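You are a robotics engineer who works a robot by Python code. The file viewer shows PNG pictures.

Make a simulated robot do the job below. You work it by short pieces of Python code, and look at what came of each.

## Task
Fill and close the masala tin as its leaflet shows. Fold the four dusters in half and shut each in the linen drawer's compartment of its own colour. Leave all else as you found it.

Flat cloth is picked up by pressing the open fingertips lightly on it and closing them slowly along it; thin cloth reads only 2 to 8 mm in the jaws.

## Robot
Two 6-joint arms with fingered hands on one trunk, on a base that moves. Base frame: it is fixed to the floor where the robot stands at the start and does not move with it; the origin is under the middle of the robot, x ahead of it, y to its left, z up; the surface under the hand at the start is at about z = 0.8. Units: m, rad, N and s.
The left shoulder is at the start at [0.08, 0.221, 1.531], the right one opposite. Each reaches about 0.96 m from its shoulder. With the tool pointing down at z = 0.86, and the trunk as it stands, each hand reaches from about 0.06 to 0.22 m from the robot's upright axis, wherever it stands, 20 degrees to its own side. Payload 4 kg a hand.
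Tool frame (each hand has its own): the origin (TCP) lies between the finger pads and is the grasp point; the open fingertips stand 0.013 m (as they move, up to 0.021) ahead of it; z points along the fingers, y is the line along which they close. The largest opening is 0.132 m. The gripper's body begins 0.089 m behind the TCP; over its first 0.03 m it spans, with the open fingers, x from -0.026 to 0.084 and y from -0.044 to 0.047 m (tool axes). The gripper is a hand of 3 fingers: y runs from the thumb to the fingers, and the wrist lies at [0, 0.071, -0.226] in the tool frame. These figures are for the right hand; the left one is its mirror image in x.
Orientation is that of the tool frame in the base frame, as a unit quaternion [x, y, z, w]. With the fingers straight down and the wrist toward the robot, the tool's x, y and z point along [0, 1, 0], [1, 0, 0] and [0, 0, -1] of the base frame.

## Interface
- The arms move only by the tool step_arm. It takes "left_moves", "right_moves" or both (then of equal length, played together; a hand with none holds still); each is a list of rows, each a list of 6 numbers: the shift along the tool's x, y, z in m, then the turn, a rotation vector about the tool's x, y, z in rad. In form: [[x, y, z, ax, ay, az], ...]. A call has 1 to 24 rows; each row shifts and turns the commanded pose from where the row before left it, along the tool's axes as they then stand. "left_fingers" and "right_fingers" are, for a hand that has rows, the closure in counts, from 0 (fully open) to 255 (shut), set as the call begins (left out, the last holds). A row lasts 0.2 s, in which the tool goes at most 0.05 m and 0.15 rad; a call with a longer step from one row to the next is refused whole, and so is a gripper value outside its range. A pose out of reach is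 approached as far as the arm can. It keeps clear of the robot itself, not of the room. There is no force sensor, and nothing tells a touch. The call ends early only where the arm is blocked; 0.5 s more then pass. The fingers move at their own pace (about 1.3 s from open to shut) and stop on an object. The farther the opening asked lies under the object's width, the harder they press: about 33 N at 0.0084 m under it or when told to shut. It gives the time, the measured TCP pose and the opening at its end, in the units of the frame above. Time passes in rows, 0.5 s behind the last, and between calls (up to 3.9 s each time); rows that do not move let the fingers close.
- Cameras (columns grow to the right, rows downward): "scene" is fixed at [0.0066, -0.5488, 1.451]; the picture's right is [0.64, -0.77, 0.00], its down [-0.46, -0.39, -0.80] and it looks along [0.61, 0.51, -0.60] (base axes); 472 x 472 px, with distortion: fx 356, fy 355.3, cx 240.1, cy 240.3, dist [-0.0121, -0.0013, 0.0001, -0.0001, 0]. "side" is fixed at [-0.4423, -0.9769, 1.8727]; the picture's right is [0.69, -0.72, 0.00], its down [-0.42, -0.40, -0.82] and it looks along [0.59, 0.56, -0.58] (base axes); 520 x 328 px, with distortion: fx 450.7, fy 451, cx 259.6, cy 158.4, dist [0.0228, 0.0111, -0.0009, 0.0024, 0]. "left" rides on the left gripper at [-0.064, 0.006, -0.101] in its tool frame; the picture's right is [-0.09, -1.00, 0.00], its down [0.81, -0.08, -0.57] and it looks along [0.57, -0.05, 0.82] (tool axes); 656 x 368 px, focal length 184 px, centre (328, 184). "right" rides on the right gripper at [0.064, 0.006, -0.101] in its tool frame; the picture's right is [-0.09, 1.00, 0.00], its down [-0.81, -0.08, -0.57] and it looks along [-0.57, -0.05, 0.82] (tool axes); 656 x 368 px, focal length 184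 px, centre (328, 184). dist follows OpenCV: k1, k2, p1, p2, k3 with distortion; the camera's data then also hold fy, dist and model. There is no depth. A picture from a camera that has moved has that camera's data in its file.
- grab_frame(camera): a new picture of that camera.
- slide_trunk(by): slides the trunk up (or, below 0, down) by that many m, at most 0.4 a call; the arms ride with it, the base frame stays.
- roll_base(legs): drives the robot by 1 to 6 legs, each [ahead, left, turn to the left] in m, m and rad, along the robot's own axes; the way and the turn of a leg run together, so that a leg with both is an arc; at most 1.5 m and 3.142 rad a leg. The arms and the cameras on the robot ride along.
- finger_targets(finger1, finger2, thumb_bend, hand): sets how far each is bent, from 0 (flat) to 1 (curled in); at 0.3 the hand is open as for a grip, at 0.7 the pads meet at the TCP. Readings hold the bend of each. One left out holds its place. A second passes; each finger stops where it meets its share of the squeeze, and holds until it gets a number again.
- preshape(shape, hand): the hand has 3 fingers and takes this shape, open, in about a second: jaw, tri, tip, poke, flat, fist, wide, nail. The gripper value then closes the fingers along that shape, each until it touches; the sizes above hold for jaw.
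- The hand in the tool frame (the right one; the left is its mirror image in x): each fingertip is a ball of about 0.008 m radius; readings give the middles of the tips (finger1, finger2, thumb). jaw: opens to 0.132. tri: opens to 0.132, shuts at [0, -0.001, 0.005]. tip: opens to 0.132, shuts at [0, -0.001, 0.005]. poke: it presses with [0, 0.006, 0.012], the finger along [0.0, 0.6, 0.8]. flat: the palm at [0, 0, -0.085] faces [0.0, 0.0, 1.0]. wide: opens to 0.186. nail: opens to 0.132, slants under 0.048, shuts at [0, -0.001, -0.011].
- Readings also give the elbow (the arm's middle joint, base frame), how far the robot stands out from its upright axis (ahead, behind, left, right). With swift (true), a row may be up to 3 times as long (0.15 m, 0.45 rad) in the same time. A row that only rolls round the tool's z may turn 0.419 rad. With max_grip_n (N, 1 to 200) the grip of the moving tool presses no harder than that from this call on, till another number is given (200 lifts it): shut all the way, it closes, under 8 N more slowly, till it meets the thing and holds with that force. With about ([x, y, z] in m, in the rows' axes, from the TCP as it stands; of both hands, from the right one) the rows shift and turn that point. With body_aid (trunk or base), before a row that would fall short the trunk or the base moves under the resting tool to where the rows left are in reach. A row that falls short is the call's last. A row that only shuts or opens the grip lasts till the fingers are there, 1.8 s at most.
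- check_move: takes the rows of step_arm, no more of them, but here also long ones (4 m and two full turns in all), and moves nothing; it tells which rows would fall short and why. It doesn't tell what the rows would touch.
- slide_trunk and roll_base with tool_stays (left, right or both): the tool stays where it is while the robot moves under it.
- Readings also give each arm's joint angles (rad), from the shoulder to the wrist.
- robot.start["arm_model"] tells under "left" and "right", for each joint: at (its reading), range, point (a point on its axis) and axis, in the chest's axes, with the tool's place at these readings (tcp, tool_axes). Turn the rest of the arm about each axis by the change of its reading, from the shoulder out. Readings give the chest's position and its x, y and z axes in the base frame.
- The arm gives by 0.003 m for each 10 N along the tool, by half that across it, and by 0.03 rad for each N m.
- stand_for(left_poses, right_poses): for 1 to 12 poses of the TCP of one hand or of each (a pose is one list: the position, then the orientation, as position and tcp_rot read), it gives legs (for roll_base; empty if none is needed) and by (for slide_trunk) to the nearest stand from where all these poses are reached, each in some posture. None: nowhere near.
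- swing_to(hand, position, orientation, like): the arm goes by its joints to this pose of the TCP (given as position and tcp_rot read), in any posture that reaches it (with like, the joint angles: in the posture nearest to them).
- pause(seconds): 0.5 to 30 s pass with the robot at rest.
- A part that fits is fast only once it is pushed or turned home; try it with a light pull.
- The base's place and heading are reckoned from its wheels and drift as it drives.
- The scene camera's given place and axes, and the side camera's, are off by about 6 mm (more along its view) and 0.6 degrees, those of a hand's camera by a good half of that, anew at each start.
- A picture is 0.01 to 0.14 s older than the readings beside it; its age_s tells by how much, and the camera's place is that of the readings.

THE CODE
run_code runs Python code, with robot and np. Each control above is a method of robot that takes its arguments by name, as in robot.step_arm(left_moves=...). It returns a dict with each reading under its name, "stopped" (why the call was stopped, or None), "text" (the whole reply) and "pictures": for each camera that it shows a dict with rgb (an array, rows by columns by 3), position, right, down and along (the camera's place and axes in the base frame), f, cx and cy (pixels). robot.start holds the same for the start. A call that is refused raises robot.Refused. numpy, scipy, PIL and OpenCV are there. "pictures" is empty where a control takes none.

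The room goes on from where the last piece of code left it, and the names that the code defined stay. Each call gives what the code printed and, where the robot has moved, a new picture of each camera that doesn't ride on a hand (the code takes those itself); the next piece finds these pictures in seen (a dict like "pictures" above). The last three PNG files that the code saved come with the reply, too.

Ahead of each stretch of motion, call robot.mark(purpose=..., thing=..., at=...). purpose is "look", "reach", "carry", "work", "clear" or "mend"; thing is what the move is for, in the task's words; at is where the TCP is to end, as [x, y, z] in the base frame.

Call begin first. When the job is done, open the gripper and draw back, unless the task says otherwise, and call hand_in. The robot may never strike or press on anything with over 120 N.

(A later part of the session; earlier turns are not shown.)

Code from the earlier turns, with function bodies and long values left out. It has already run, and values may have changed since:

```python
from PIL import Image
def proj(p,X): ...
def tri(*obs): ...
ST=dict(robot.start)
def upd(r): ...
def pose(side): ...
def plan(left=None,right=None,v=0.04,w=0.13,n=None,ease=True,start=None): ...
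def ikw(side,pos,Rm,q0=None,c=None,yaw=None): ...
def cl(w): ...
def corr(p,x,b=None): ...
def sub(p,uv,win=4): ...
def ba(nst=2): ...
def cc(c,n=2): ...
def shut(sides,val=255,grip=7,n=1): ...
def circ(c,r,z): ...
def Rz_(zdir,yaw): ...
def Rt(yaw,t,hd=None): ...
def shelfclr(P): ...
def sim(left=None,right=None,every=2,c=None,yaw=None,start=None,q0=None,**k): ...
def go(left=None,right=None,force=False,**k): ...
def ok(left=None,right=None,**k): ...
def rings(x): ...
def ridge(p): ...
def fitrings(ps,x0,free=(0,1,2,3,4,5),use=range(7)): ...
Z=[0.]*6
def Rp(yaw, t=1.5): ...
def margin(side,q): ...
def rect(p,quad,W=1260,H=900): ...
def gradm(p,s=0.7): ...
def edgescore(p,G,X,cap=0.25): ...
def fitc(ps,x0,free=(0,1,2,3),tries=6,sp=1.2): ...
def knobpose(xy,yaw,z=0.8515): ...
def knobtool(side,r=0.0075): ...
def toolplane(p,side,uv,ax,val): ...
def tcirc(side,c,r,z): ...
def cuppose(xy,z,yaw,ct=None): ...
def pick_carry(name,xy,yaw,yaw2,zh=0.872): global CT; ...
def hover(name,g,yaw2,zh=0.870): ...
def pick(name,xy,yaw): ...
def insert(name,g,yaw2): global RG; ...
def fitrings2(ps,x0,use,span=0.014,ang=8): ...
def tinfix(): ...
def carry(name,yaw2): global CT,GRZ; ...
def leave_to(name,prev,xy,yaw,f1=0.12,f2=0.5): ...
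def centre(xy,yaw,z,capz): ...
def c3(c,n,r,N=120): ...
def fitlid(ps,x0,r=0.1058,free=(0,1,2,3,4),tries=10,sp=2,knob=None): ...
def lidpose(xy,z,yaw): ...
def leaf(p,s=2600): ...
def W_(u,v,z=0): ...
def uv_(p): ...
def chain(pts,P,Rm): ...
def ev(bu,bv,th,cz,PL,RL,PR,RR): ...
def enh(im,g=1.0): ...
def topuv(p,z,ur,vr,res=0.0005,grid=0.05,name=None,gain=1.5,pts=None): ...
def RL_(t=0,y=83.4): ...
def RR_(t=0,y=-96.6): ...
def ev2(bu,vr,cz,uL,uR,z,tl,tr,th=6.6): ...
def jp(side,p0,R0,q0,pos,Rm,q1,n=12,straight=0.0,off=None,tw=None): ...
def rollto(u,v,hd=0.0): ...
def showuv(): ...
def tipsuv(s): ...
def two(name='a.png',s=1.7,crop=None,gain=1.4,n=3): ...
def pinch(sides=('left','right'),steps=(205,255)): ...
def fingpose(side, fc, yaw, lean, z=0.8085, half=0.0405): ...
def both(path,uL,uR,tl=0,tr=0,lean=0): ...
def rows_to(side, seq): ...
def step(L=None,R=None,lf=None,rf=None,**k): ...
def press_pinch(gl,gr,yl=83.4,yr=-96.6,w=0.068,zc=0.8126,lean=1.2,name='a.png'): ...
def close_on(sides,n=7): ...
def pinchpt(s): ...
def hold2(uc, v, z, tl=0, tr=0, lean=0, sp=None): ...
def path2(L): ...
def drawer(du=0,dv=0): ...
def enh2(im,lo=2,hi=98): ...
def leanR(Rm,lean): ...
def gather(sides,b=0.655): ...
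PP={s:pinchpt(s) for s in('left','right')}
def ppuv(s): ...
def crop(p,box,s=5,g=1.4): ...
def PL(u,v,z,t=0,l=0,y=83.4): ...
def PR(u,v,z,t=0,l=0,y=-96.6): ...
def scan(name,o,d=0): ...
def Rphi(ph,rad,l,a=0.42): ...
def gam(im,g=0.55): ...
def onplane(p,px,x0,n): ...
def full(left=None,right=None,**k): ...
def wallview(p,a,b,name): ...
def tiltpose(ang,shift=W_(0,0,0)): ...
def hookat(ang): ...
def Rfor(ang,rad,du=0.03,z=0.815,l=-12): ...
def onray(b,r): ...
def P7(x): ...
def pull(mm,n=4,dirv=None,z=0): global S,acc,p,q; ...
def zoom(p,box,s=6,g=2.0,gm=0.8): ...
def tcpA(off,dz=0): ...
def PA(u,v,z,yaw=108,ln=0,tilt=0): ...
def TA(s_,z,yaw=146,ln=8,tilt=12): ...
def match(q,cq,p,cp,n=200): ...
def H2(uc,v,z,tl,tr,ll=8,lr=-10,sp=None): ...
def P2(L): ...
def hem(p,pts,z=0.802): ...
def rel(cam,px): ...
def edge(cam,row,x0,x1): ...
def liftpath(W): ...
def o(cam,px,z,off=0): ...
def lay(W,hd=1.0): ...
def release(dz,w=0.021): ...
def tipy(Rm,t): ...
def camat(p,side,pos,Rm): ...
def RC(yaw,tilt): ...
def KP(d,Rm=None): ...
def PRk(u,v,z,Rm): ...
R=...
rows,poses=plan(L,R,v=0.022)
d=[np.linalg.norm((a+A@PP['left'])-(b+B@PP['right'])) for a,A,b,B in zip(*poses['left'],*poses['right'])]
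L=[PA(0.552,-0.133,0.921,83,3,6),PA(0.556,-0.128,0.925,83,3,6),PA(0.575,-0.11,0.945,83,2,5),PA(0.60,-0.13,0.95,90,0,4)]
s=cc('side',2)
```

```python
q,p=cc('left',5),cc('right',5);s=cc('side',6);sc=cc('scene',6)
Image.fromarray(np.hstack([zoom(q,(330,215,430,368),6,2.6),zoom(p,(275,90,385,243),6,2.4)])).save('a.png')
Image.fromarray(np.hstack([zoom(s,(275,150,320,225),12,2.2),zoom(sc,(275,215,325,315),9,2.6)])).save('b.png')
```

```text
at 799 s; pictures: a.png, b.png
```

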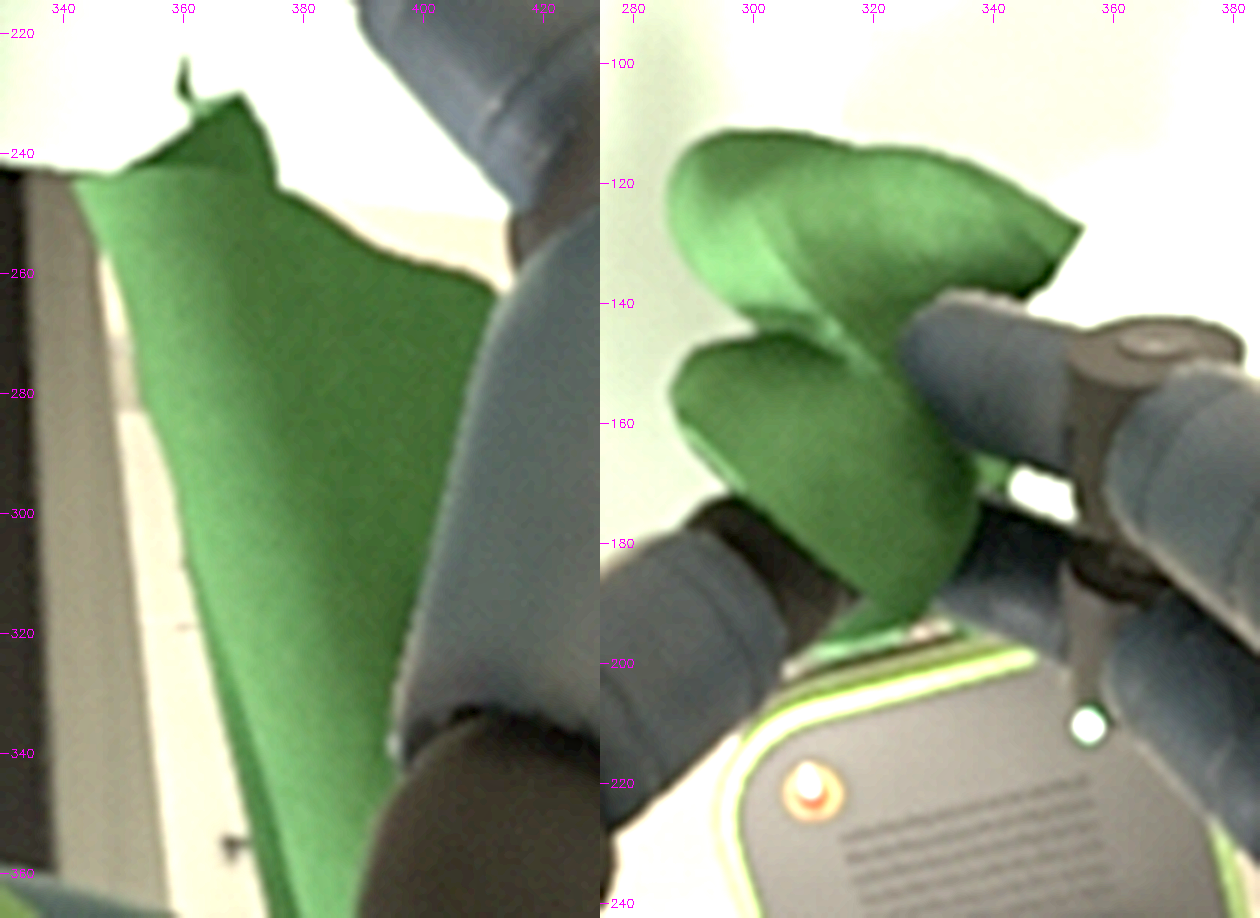

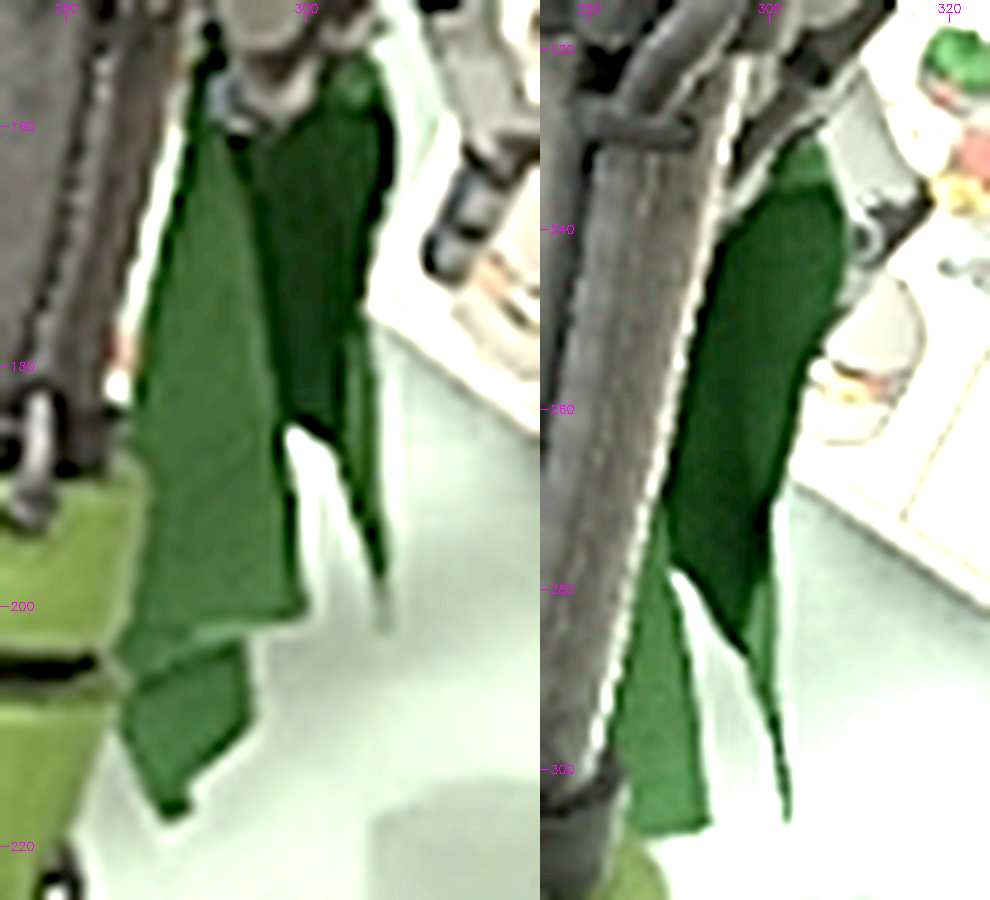

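```python
Xf,e=tri((p,np.array([355,127.5])),(s,np.array([306.5,202])),(sc,np.array([302.5,306.5])));print('far',uv_(Xf),e,proj(q,Xf))
Xf2,e=tri((p,np.array([355,127.5])),(sc,np.array([302.5,306.5])));print('far',uv_(Xf2),e)
Xn,e=tri((s,np.array([300,201.])),(sc,np.array([293.5,306])));print('near',uv_(Xn),e,proj(p,Xn))
pp=pose('right')[0]+pose('right')[1]@PP['right'];print(uv_(pp),np.linalg.norm(Xf-pp))
print('bottom hem of far wing');match(q,[(412,263),(400,258),(390,254),(376,246),(360,243),(343,244)],p,[(355,127.5),(345,120),(332,115),(315,113),(300,111),(290,114),(286,122)])
print('side hem');match(p,[(351,133),(346,139)],sc,[(302.5,306.5),(301.5,295),(300.5,280),(301,270),(304,258),(308,245)])
```

```text
far [ 0.4873 -0.2791  0.9321] [array([-4. ,  5.3]), array([1.8, 0.2]), array([ 2.3, -1. ])] [[431.6948 275.4048]]
far [ 0.4904 -0.2809  0.9291] [array([-3.2,  3.5]), array([ 3.8, -0.2])]
near [ 0.4507 -0.2778  0.9566] [array([ 0.1, -0.1]), array([-0.1,  0.1])] [[353.01   155.7179]]
[ 0.4507 -0.245   1.1238] 0.19816192108764408
bottom hem of far wing
(412, 263) [322. 114.] [ 0.5187 -0.2353  0.9435] 0.3
(400, 258) [314. 113.] [ 0.5217 -0.2219  0.9419] 0.3
(390, 254) [307. 112.] [ 0.5244 -0.2107  0.941 ] 0.0
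(376, 246) [298. 112.] [ 0.5272 -0.1965  0.9361] 0.1
(360, 243) [290. 115.] [ 0.5246 -0.1817  0.9327] 0.0
(343, 244) [286. 122.] [ 0.5137 -0.1701  0.926 ] 5.3
side hem
(351, 133) [303. 261.] [ 0.4771 -0.268   1.0455] 0.0
(346, 139) [301. 280.] [ 0.4753 -0.267   0.9996] 2.8
at 799 s; pictures: none, as the robot has not moved
```

```python
for yw,tl,hd in [(-146,22,30),(-146,25,60),(-146,30,80),(-155,25,60),(-165,25,60),(-175,30,70),(-146,35,90)]:
    Rm=Rt(yw,tl,hd);x=PRk(0.52,-0.17,1.125,Rm)
    qq,e,pts=ikw('right',*x);print(yw,tl,hd,'x',Rm[:,0].round(2),np.delete(qq,2).round(2),round(e,3),'wr',uv_(pts[5]),'el',uv_(pts[3]),ok(None,[x])[:60])
x=(W_(0.51,-0.22,0.95),Rt(90,50,0));qq,e,pts=ikw('left',*x);print(np.delete(qq,2).round(2),e,uv_(pts[5]),uv_(pts[3]))
```

```text
-146 22 30 x [ 0.55 -0.83  0.03] [-0.32  0.29  2.23  0.17 -1.45  3.  ] 0.0 wr [ 0.4002 -0.2653  1.3137] el [ 0.1993 -0.3761  1.0573] every row is in reach
-146 25 60 x [ 0.58 -0.79 -0.19] [-0.19  0.29  2.18  0.46 -1.42  3.  ] 0.014 wr [ 0.4317 -0.3072  1.3026] el [ 0.2069 -0.394   1.057 ] right hand would fall short: row 10 (row 10: joint 6 at its 
-146 30 80 x [ 0.58 -0.73 -0.36] [-0.12  0.33  2.12 -2.55  1.46  0.  ] 0.0 wr [ 0.4593 -0.3257  1.3015] el [ 0.2227 -0.3991  1.0628] right hand would fall short: row 10, 11 (row 10: joint 6 at 
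-155 25 60 x [ 0.45 -0.86 -0.24] [-0.24  0.3   2.2   0.25 -1.46 -3.  ] 0.01 wr [ 0.4201 -0.289   1.3126] el [ 0.2082 -0.3847  1.059 ] right hand would fall short: row 9, 10, 11 (row 9: joint 6 a
-165 25 60 x [ 0.29 -0.91 -0.3 ] [-0.26  0.31  2.21  0.14 -1.48 -2.89] 0.0 wr [ 0.4166 -0.282   1.3143] el [ 0.2079 -0.3814  1.0595] right hand would fall short: row 9, 10, 11, 12 (row 9: joint
-175 30 70 x [ 0.13 -0.88 -0.45] [-0.23  0.3   2.2   0.15 -1.5  -2.68] 0.0 wr [ 0.4242 -0.2934  1.3112] el [ 0.2093 -0.3865  1.0592] right hand would fall short: row 9, 10, 11, 12, 13, 14 (row 
-146 35 90 x [ 0.56 -0.68 -0.48] [-0.07  0.34  2.06 -2.42  1.46  0.04] 0.0 wr [ 0.4803 -0.3416  1.2925] el [ 0.23   -0.4055  1.0653] right hand would fall short: row 10, 11, 12 (row 10: joint 6
[-0.62 -0.01  1.88  0.32 -0.86  1.71] 9.302875255035938e-15 [ 0.3302 -0.1698  1.0951] [ 0.0243 -0.0259  1.0305]
at 799 s; pictures: scene, side
```

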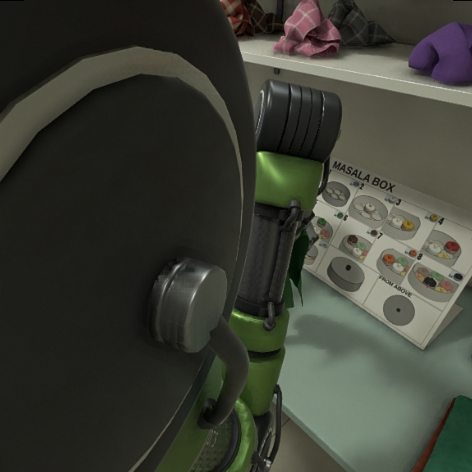

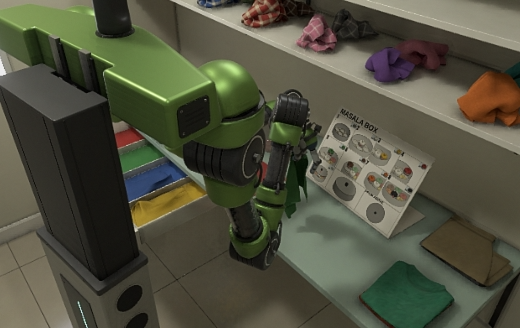

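```python
R=[PRk(0.47,-0.225,1.128,Rt(-112,24,5)),PRk(0.525,-0.17,1.128,Rt(-141,23,22))]
L=[(W_(0.56,-0.06,0.955),Rt(88,10,-5)),(W_(0.46,-0.05,0.96),Rt(88,25,-5)),(W_(0.41,-0.12,0.965),Rt(88,38,-2)),(W_(0.425,-0.20,0.965),Rt(90,46,0))]
print(ok(L,R));sim(L,R,every=30)
rows,poses=plan(L,R,v=0.024);print(np.round([np.linalg.norm((a-b)[:2]) for a,b in zip(poses['left'][0],poses['right'][0])],2))
robot.mark(purpose='reach',thing='green duster (second corner)',at=[float(x) for x in W_(0.54,-0.22,0.95)])
go(L,R,lf=cl(0.034),v=0.024)
upd(robot.pause(seconds=0.8))
q,p=two(n=1,gain=1.6)
s=cc('side',2);sc=cc('scene',2)
Image.fromarray(np.hstack([zoom(s,(265,120,335,220),9,2.0),zoom(sc,(250,180,340,330),6,2.4)])).save('b.png')
```

```text
every row is in reach
l 0 [ 0.581 -0.199  0.953] q [-0.27  0.61  1.23  0.68 -1.61  1.85] e 0.000 wr [ 0.57 -0.13  1.18] el [ 0.23 -0.06  1.12] shelf 0.132
l 11 [ 0.399 -0.248  0.965] q [-0.66 -0.2   2.14  0.27 -0.97  1.83] e 0.000 wr [ 0.24 -0.18  1.12] el [-0.04  0.01  1.03] shelf 0.384
r 0 [ 0.417 -0.295  1.13 ] q [-0.26  0.22  2.45  0.49 -1.94  2.2 ] e 0.000 wr [ 0.31 -0.35  1.33] el [ 0.13 -0.41  1.05] shelf 0.241
r 11 [ 0.499 -0.231  1.134] q [-0.33  0.3   2.22  0.18 -1.45  2.9 ] e 0.000 wr [ 0.37 -0.31  1.32] el [ 0.16 -0.39  1.06] shelf 0.160
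arm-arm [0.22 0.23 0.24 0.26 0.25 0.24 0.24 0.23 0.23 0.2  0.17 0.15]
[0.19 0.19 0.19 0.19 0.2  0.19 0.17 0.17 0.16 0.15 0.13 0.12 0.11 0.1  0.1  0.1  0.1 ]
left 16 rows; at [ 0.4011 -0.25    0.9662] err mm [ 1.9 -2.5  1.2] deg 0.4 w 0.0344
right 16 rows; at [ 0.5001 -0.2302  1.1338] err mm [ 1.   0.3 -0.2] deg 0.2 w 0.0001
at 804 s; pictures: scene, side, a.png, b.png
```

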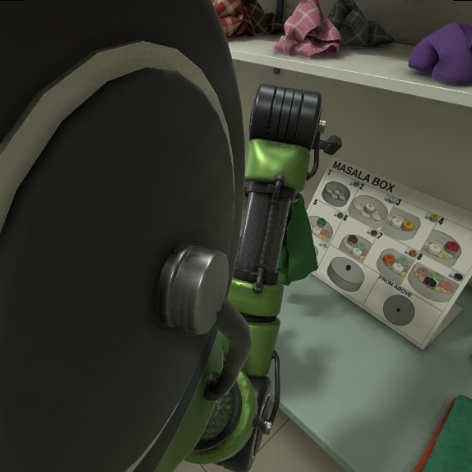

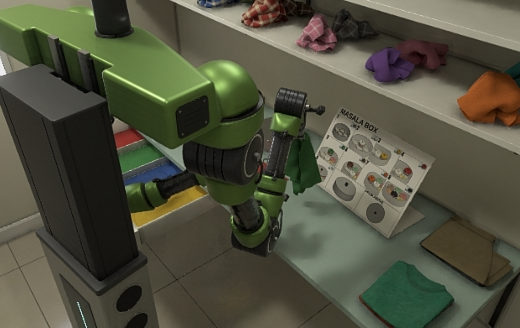

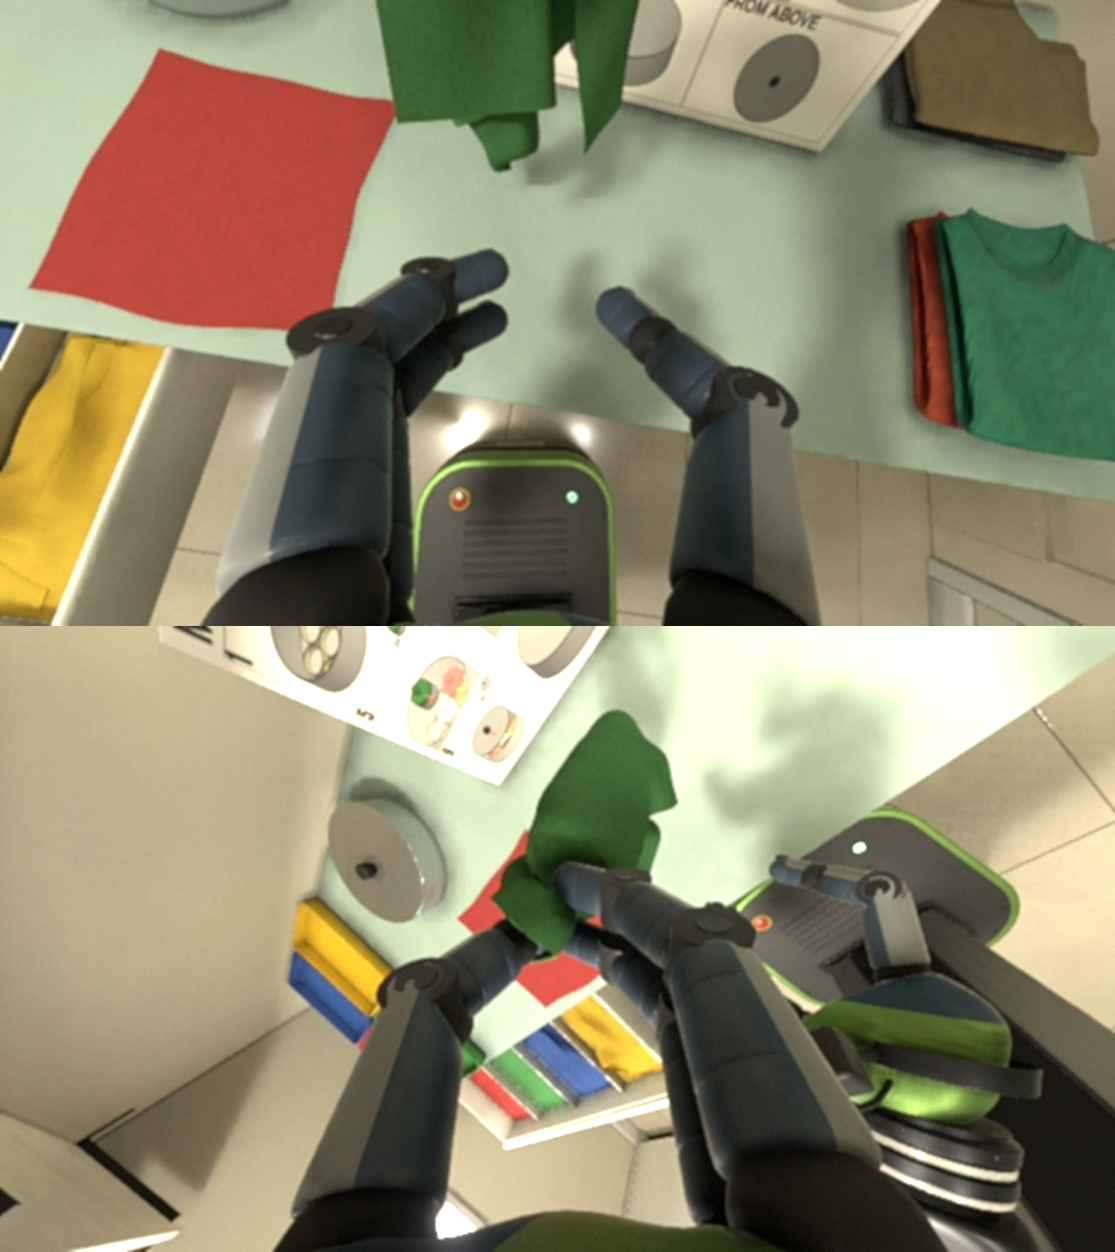

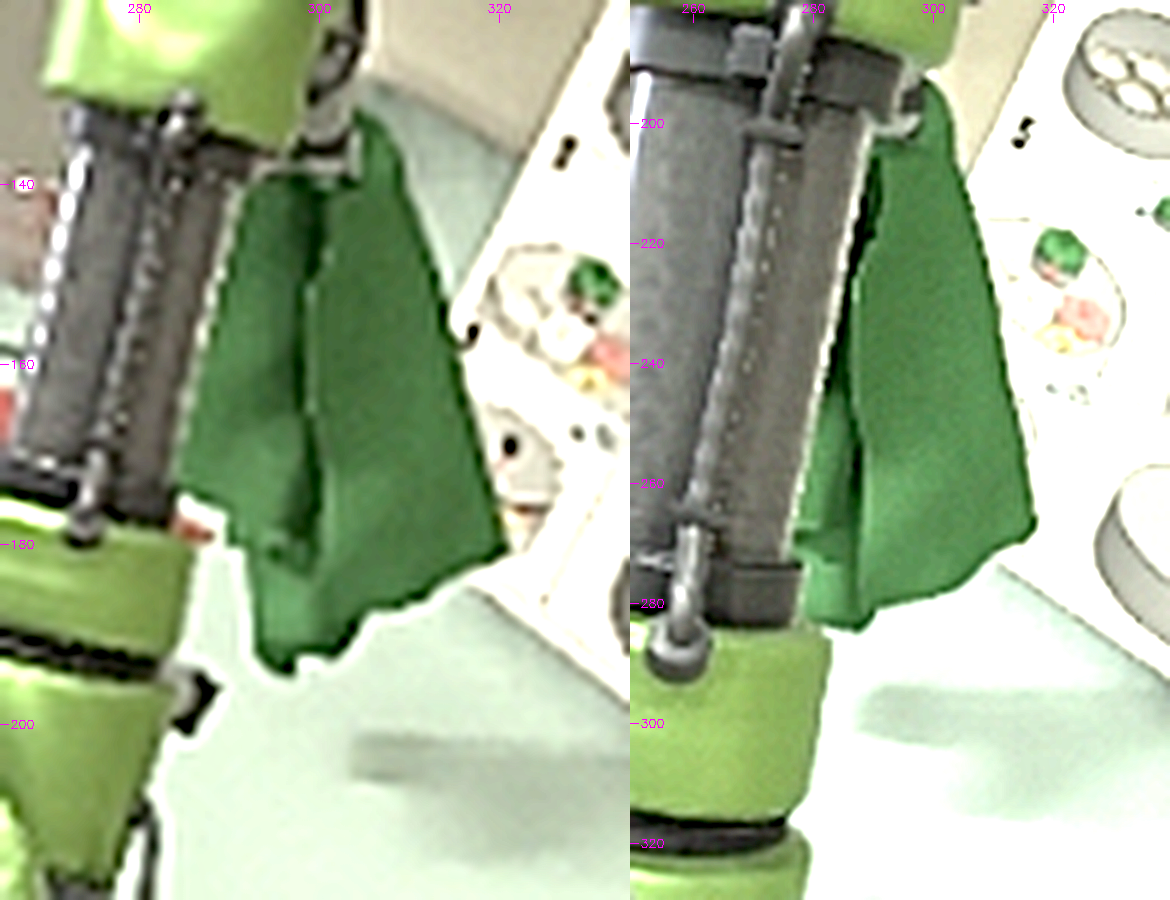

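```python
q,p=cc('left',3),cc('right',3)
Image.fromarray(np.hstack([zoom(q,(260,0,400,120),6,2.4),zoom(p,(320,40,420,160),6,2.4)])).save('a.png')
Xf,e=tri((q,np.array([344,90.])),(p,np.array([397.6,104])));print('far',uv_(Xf),e,proj(s,Xf),proj(sc,Xf))
Xn,e=tri((q,np.array([325,62.])),(p,np.array([388,120.])));print('near',uv_(Xn),e,proj(s,Xn))
print('side hem');match(q,[(342.5,70),(340,45),(338,20),(338,2)],s,[(299,191),(299,184),(300.5,174),(298.5,163),(298.5,152),(301,140)])
print('bottom hem');match(q,[(354,78),(365,65)],s,[(299,191),(302,193),(306,188),(313,185),(320,181)])
```

```text
far [ 0.5178 -0.2025  0.9384] [array([-1.9, -0.9]), array([ 1.3, -0.9])] [[298.6835 185.1928]] [[285.7047 276.6666]]
near [ 0.5122 -0.1853  0.9692] [array([-1.8, -0.8]), array([ 0.9, -0.7])] [[294.2866 176.013 ]]
side hem
(342.5, 70) [299. 181.] [ 0.5232 -0.1998  0.9532] 0.2
(340, 45) [300. 176.] [ 0.5307 -0.1945  0.9673] 0.4
(338, 20) [300. 171.] [ 0.5317 -0.1908  0.9835] 0.5
(338, 2) [299. 168.] [ 0.5295 -0.1898  0.9952] 0.3
bottom hem
(354, 78) [307. 187.] [ 0.5493 -0.2123  0.9186] 0.0
(365, 65) [311. 186.] [ 0.5605 -0.2203  0.9256] 0.0
at 804 s; pictures: a.png
```

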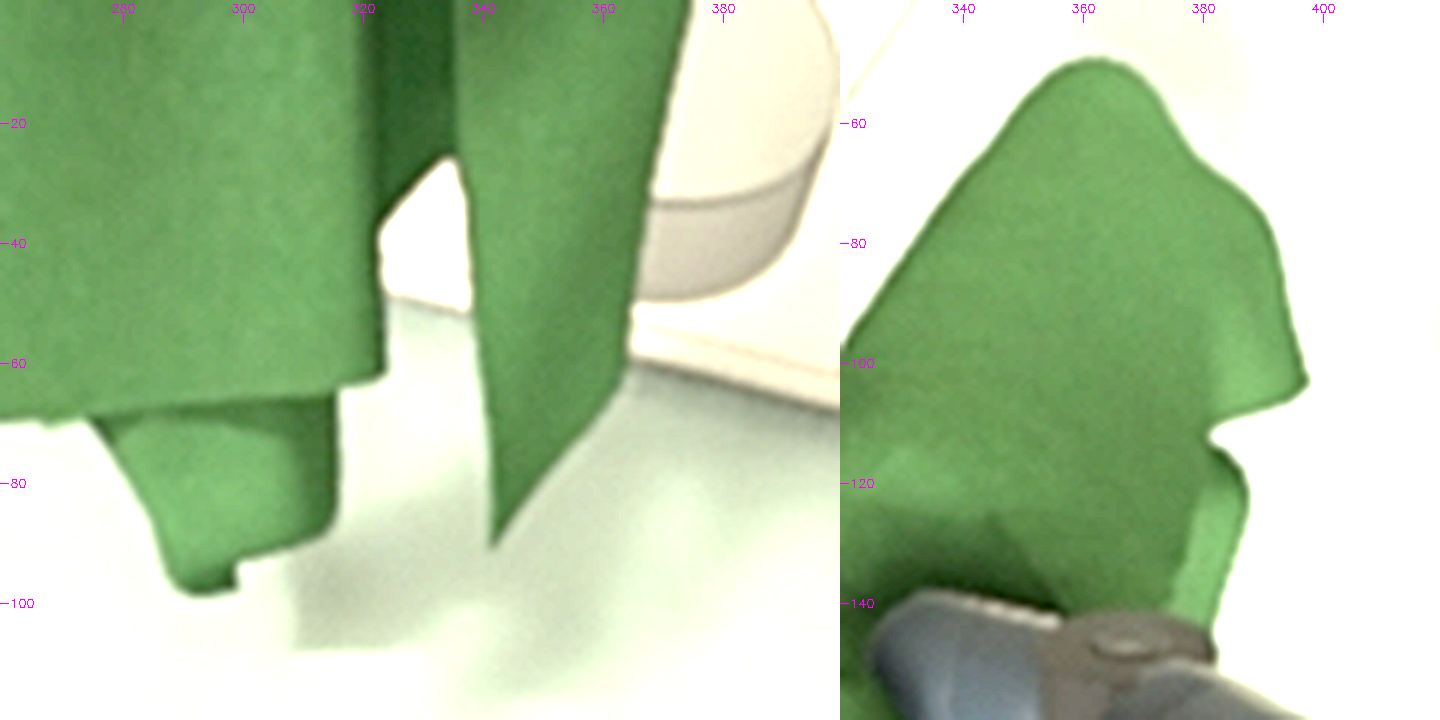

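```python
match(q,[(348,83),(354,77),(363,64)],p,[(397.6,104),(394,88),(390,75),(380,67),(372,56)])
RK=Rt(78,64,-12);zk=RK[:,2];hk=np.array([zk[0],zk[1],0]);hk/=np.linalg.norm(hk)
pk=W_(0.538,-0.208,0.950)
pre=(pk-zk*0.005-0.05*hk+[0,0,0.0],RK)
L=[(W_(0.455,-0.20,0.957),Rt(84,56,-6)),pre]
print(ok(L+[(pk-zk*0.005,RK)],None));sim(L+[(pk-zk*0.005,RK)],[pose('right')],every=30)
go(L,None,v=0.02)
q2,p2=cc('left',2),cc('right',2)
Image.fromarray(np.hstack([zoom(q2,(240,20,420,210),4,2.4),zoom(p2,(310,20,490,210),4,2.2)])).save('a.png');print(proj(q2,Xf),proj(p2,Xf))
```

```text
(348, 83) [395.  92.] [ 0.5331 -0.2069  0.9292] 0.0
(354, 77) [392.  82.] [ 0.546  -0.2118  0.9236] 0.0
(363, 64) [390.  75.] [ 0.5533 -0.2165  0.9337] 2.3
every row is in reach
l 0 [ 0.401 -0.25   0.966] q [-0.66 -0.18  2.14  0.27 -0.98  1.83] e 0.000 wr [ 0.24 -0.18  1.12] el [-0.04  0.01  1.03] shelf 0.382
l 6 [ 0.506 -0.268  0.952] q [-0.48 -0.05  1.79  0.81 -0.75  1.02] e 0.000 wr [ 0.32 -0.16  1.05] el [ 0.01 -0.02  1.03] shelf 0.357
r 0 [ 0.5   -0.23   1.134] q [-0.33  0.3   2.21  0.18 -1.44  2.89] e 0.000 wr [ 0.37 -0.31  1.31] el [ 0.16 -0.39  1.06] shelf 0.160
r 6 [ 0.5   -0.23   1.134] q [-0.33  0.3   2.21  0.18 -1.44  2.89] e 0.000 wr [ 0.37 -0.31  1.31] el [ 0.16 -0.39  1.06] shelf 0.160
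arm-arm [0.15 0.16 0.17 0.19 0.21 0.22 0.22]
left 5 rows; at [ 0.456  -0.2562  0.9504] err mm [-1.2  0.9 -1.8] deg 0.1 w 0.0344
[[321.9417 150.3677]] [[398.8429 102.9576]]
at 806 s; pictures: scene, side, a.png
```

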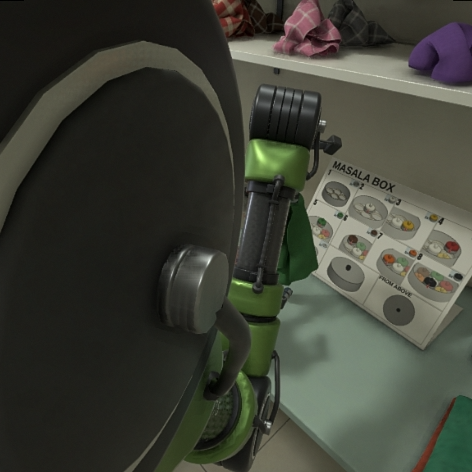

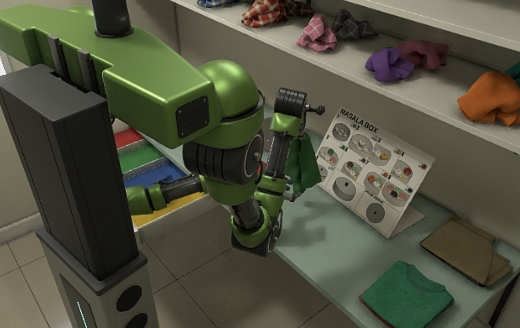

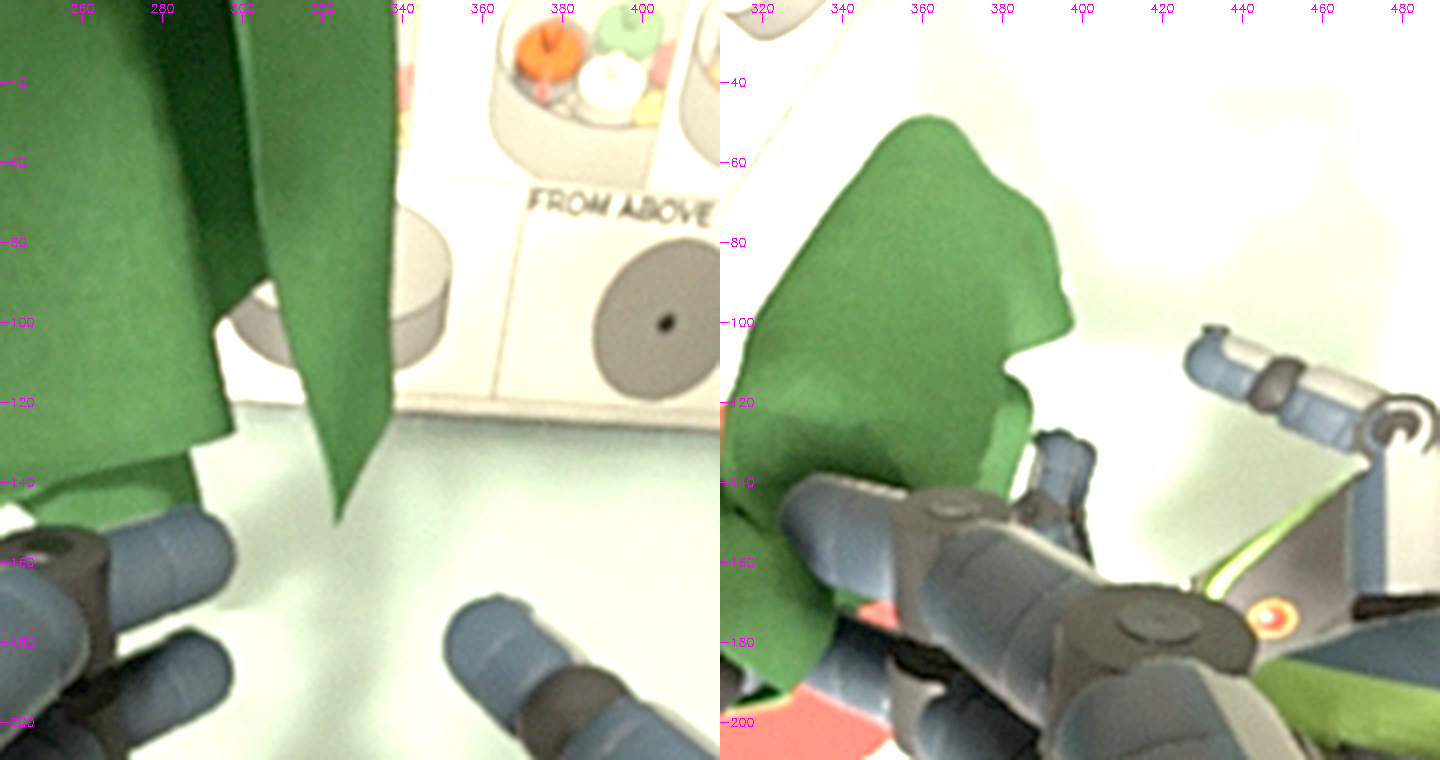

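```python
from PIL import Image
pl=robot.grab_frame(camera='left')['pictures']['left']
pr=robot.grab_frame(camera='right')['pictures']['right']
ps=robot.grab_frame(camera='side')['pictures']['side']
Image.fromarray(pl['rgb']).resize((1312,736)).save('l.png')
Image.fromarray(pr['rgb']).resize((1312,736)).save('r.png')
Image.fromarray(ps['rgb']).resize((1040,656)).save('s.png')
```

```text
at 806 s; pictures: l.png, r.png, s.png
```

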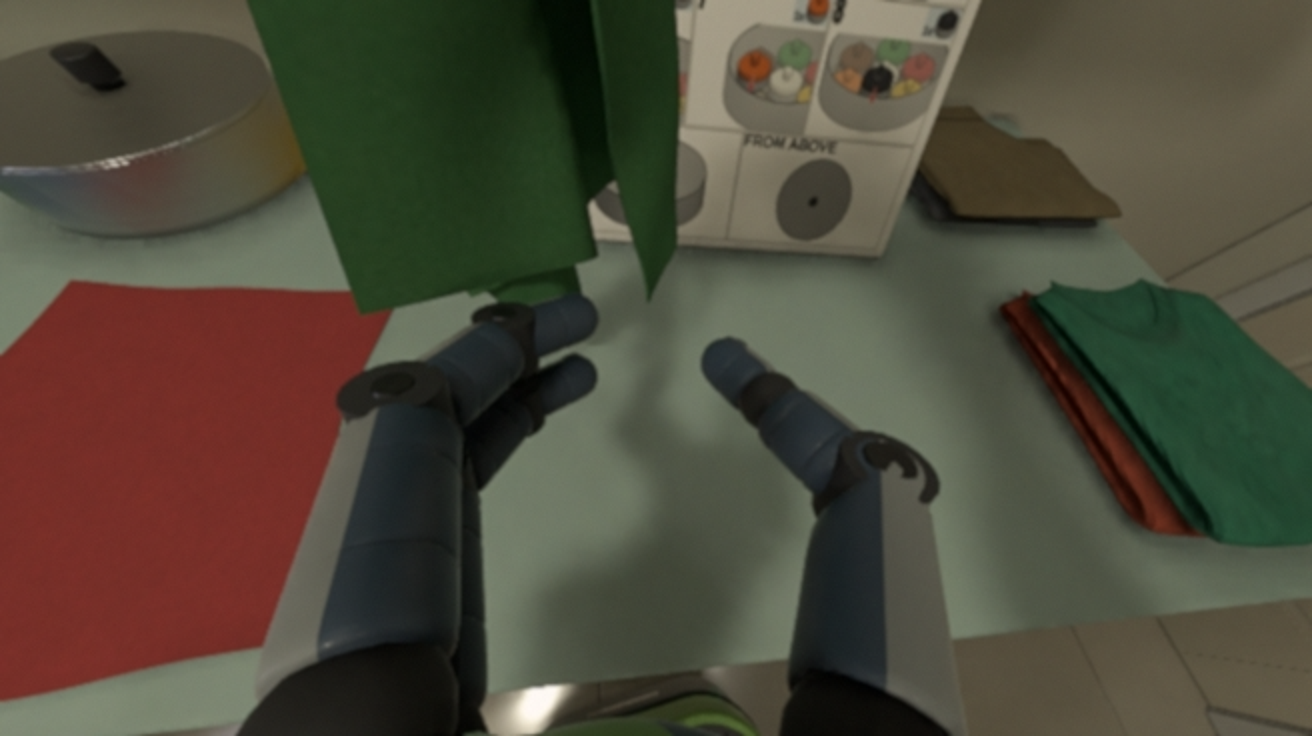

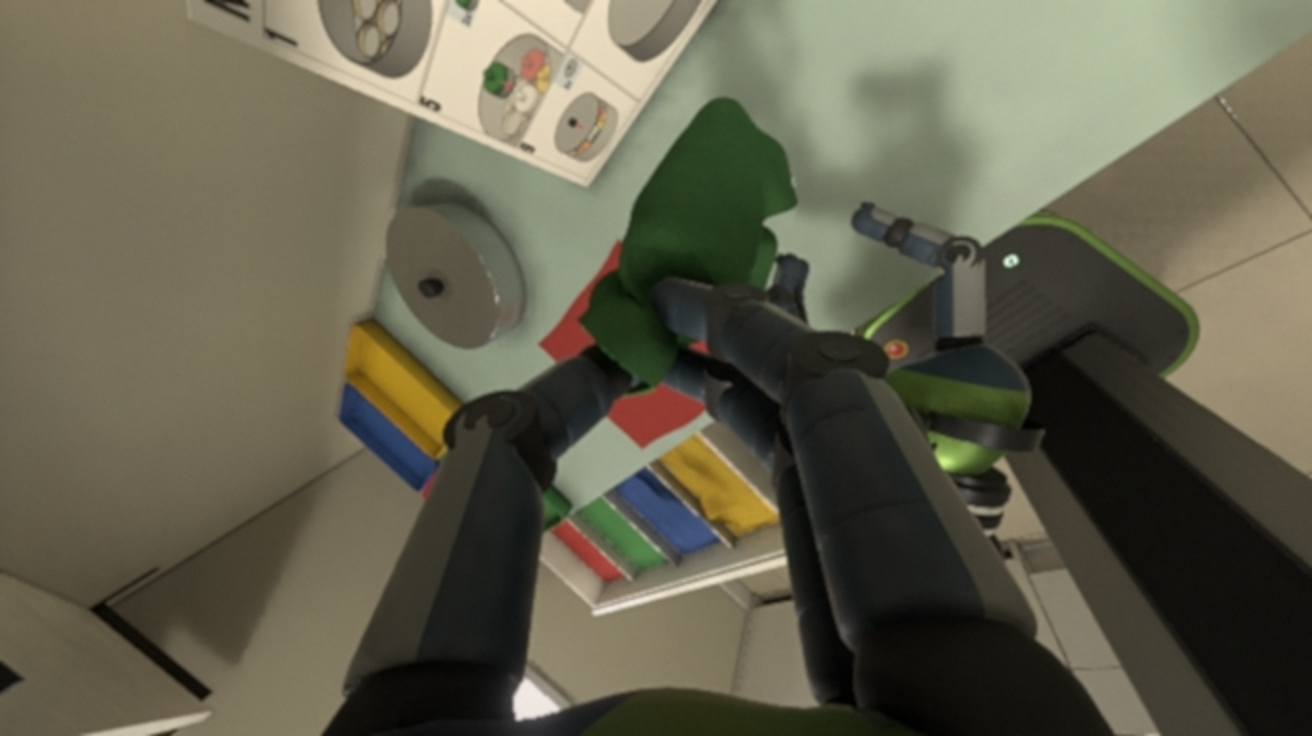

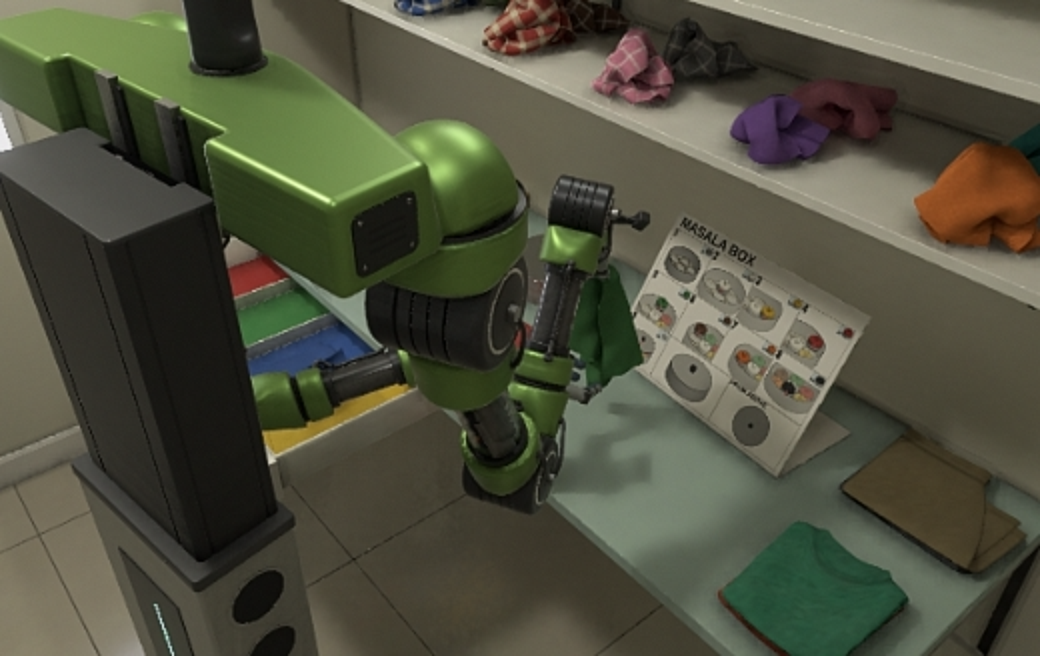

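```python
robot.mark(purpose='reach',thing='green duster',at=list(map(float,pk)))
tg=pk-zk*0.005-np.array([0,0,0.002])
print(pose('left')[0],tg,uv_(tg))
go([(tg,RK)],None,v=0.015)
print(tipsuv('left').round(4),ST['time'])
q=cc('left',3)
Image.fromarray(zoom(q,(220,60,440,260),5,1.5)).save('a.png')
```

```text
[ 0.456  -0.2562  0.9504] [ 0.5061 -0.2675  0.9502] [ 0.5335 -0.2076  0.9502]
left 5 rows; at [ 0.5052 -0.267   0.9503] err mm [-0.9  0.5  0.1] deg 0.1 w 0.0344
[[ 0.5451 -0.1836  0.959 ]
 [ 0.5344 -0.1818  0.9368]
 [ 0.5331 -0.2341  0.9481]] 807.2
at 808 s; pictures: scene, side, a.png
```

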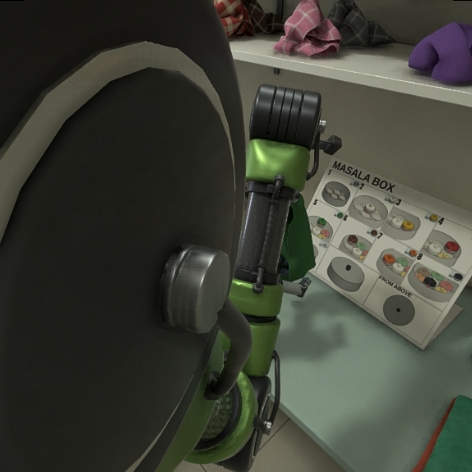

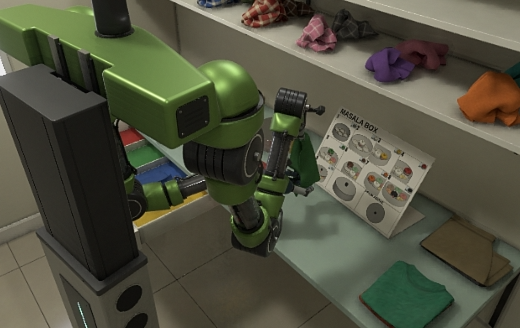

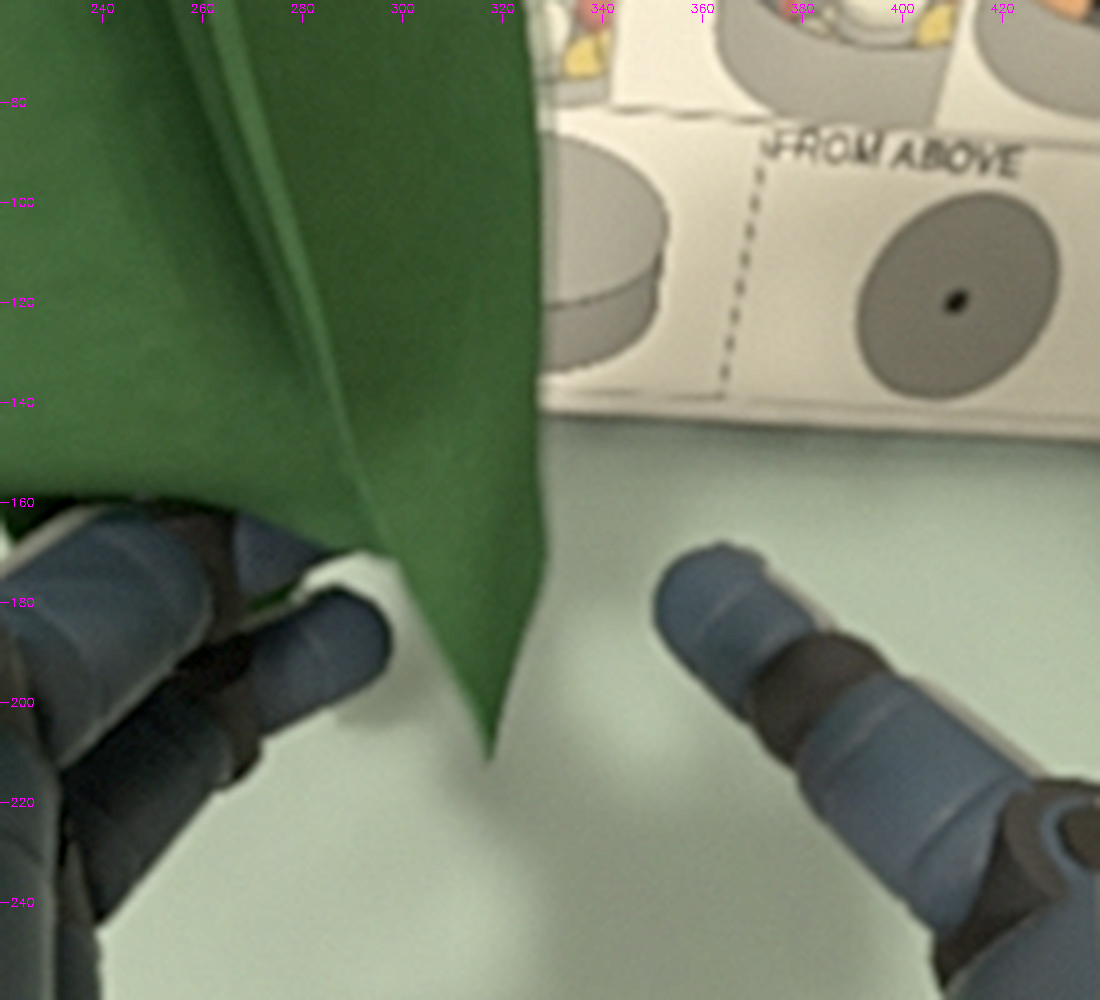

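```python
d=RK.T@np.array([0,0,-0.004])
upd(robot.step_arm(left_moves=[list(d)+[0,0,0]]+[Z]*4,left_fingers=255,max_grip_n=25))
print(ST['left_width'],ST['right_width'],tipsuv('left').round(4),ST['time'])
q=cc('left',3)
Image.fromarray(zoom(q,(220,60,440,260),5,1.5)).save('a.png')
p=cc('right',3)
Image.fromarray(zoom(p,(240,20,480,220),5,1.5)).save('b.png')
```

```text
0.0 0.0001 [[ 0.5458 -0.2022  0.9549]
 [ 0.536  -0.2016  0.9334]
 [ 0.5388 -0.2172  0.9434]] 809.5
at 811 s; pictures: scene, side, a.png, b.png
```

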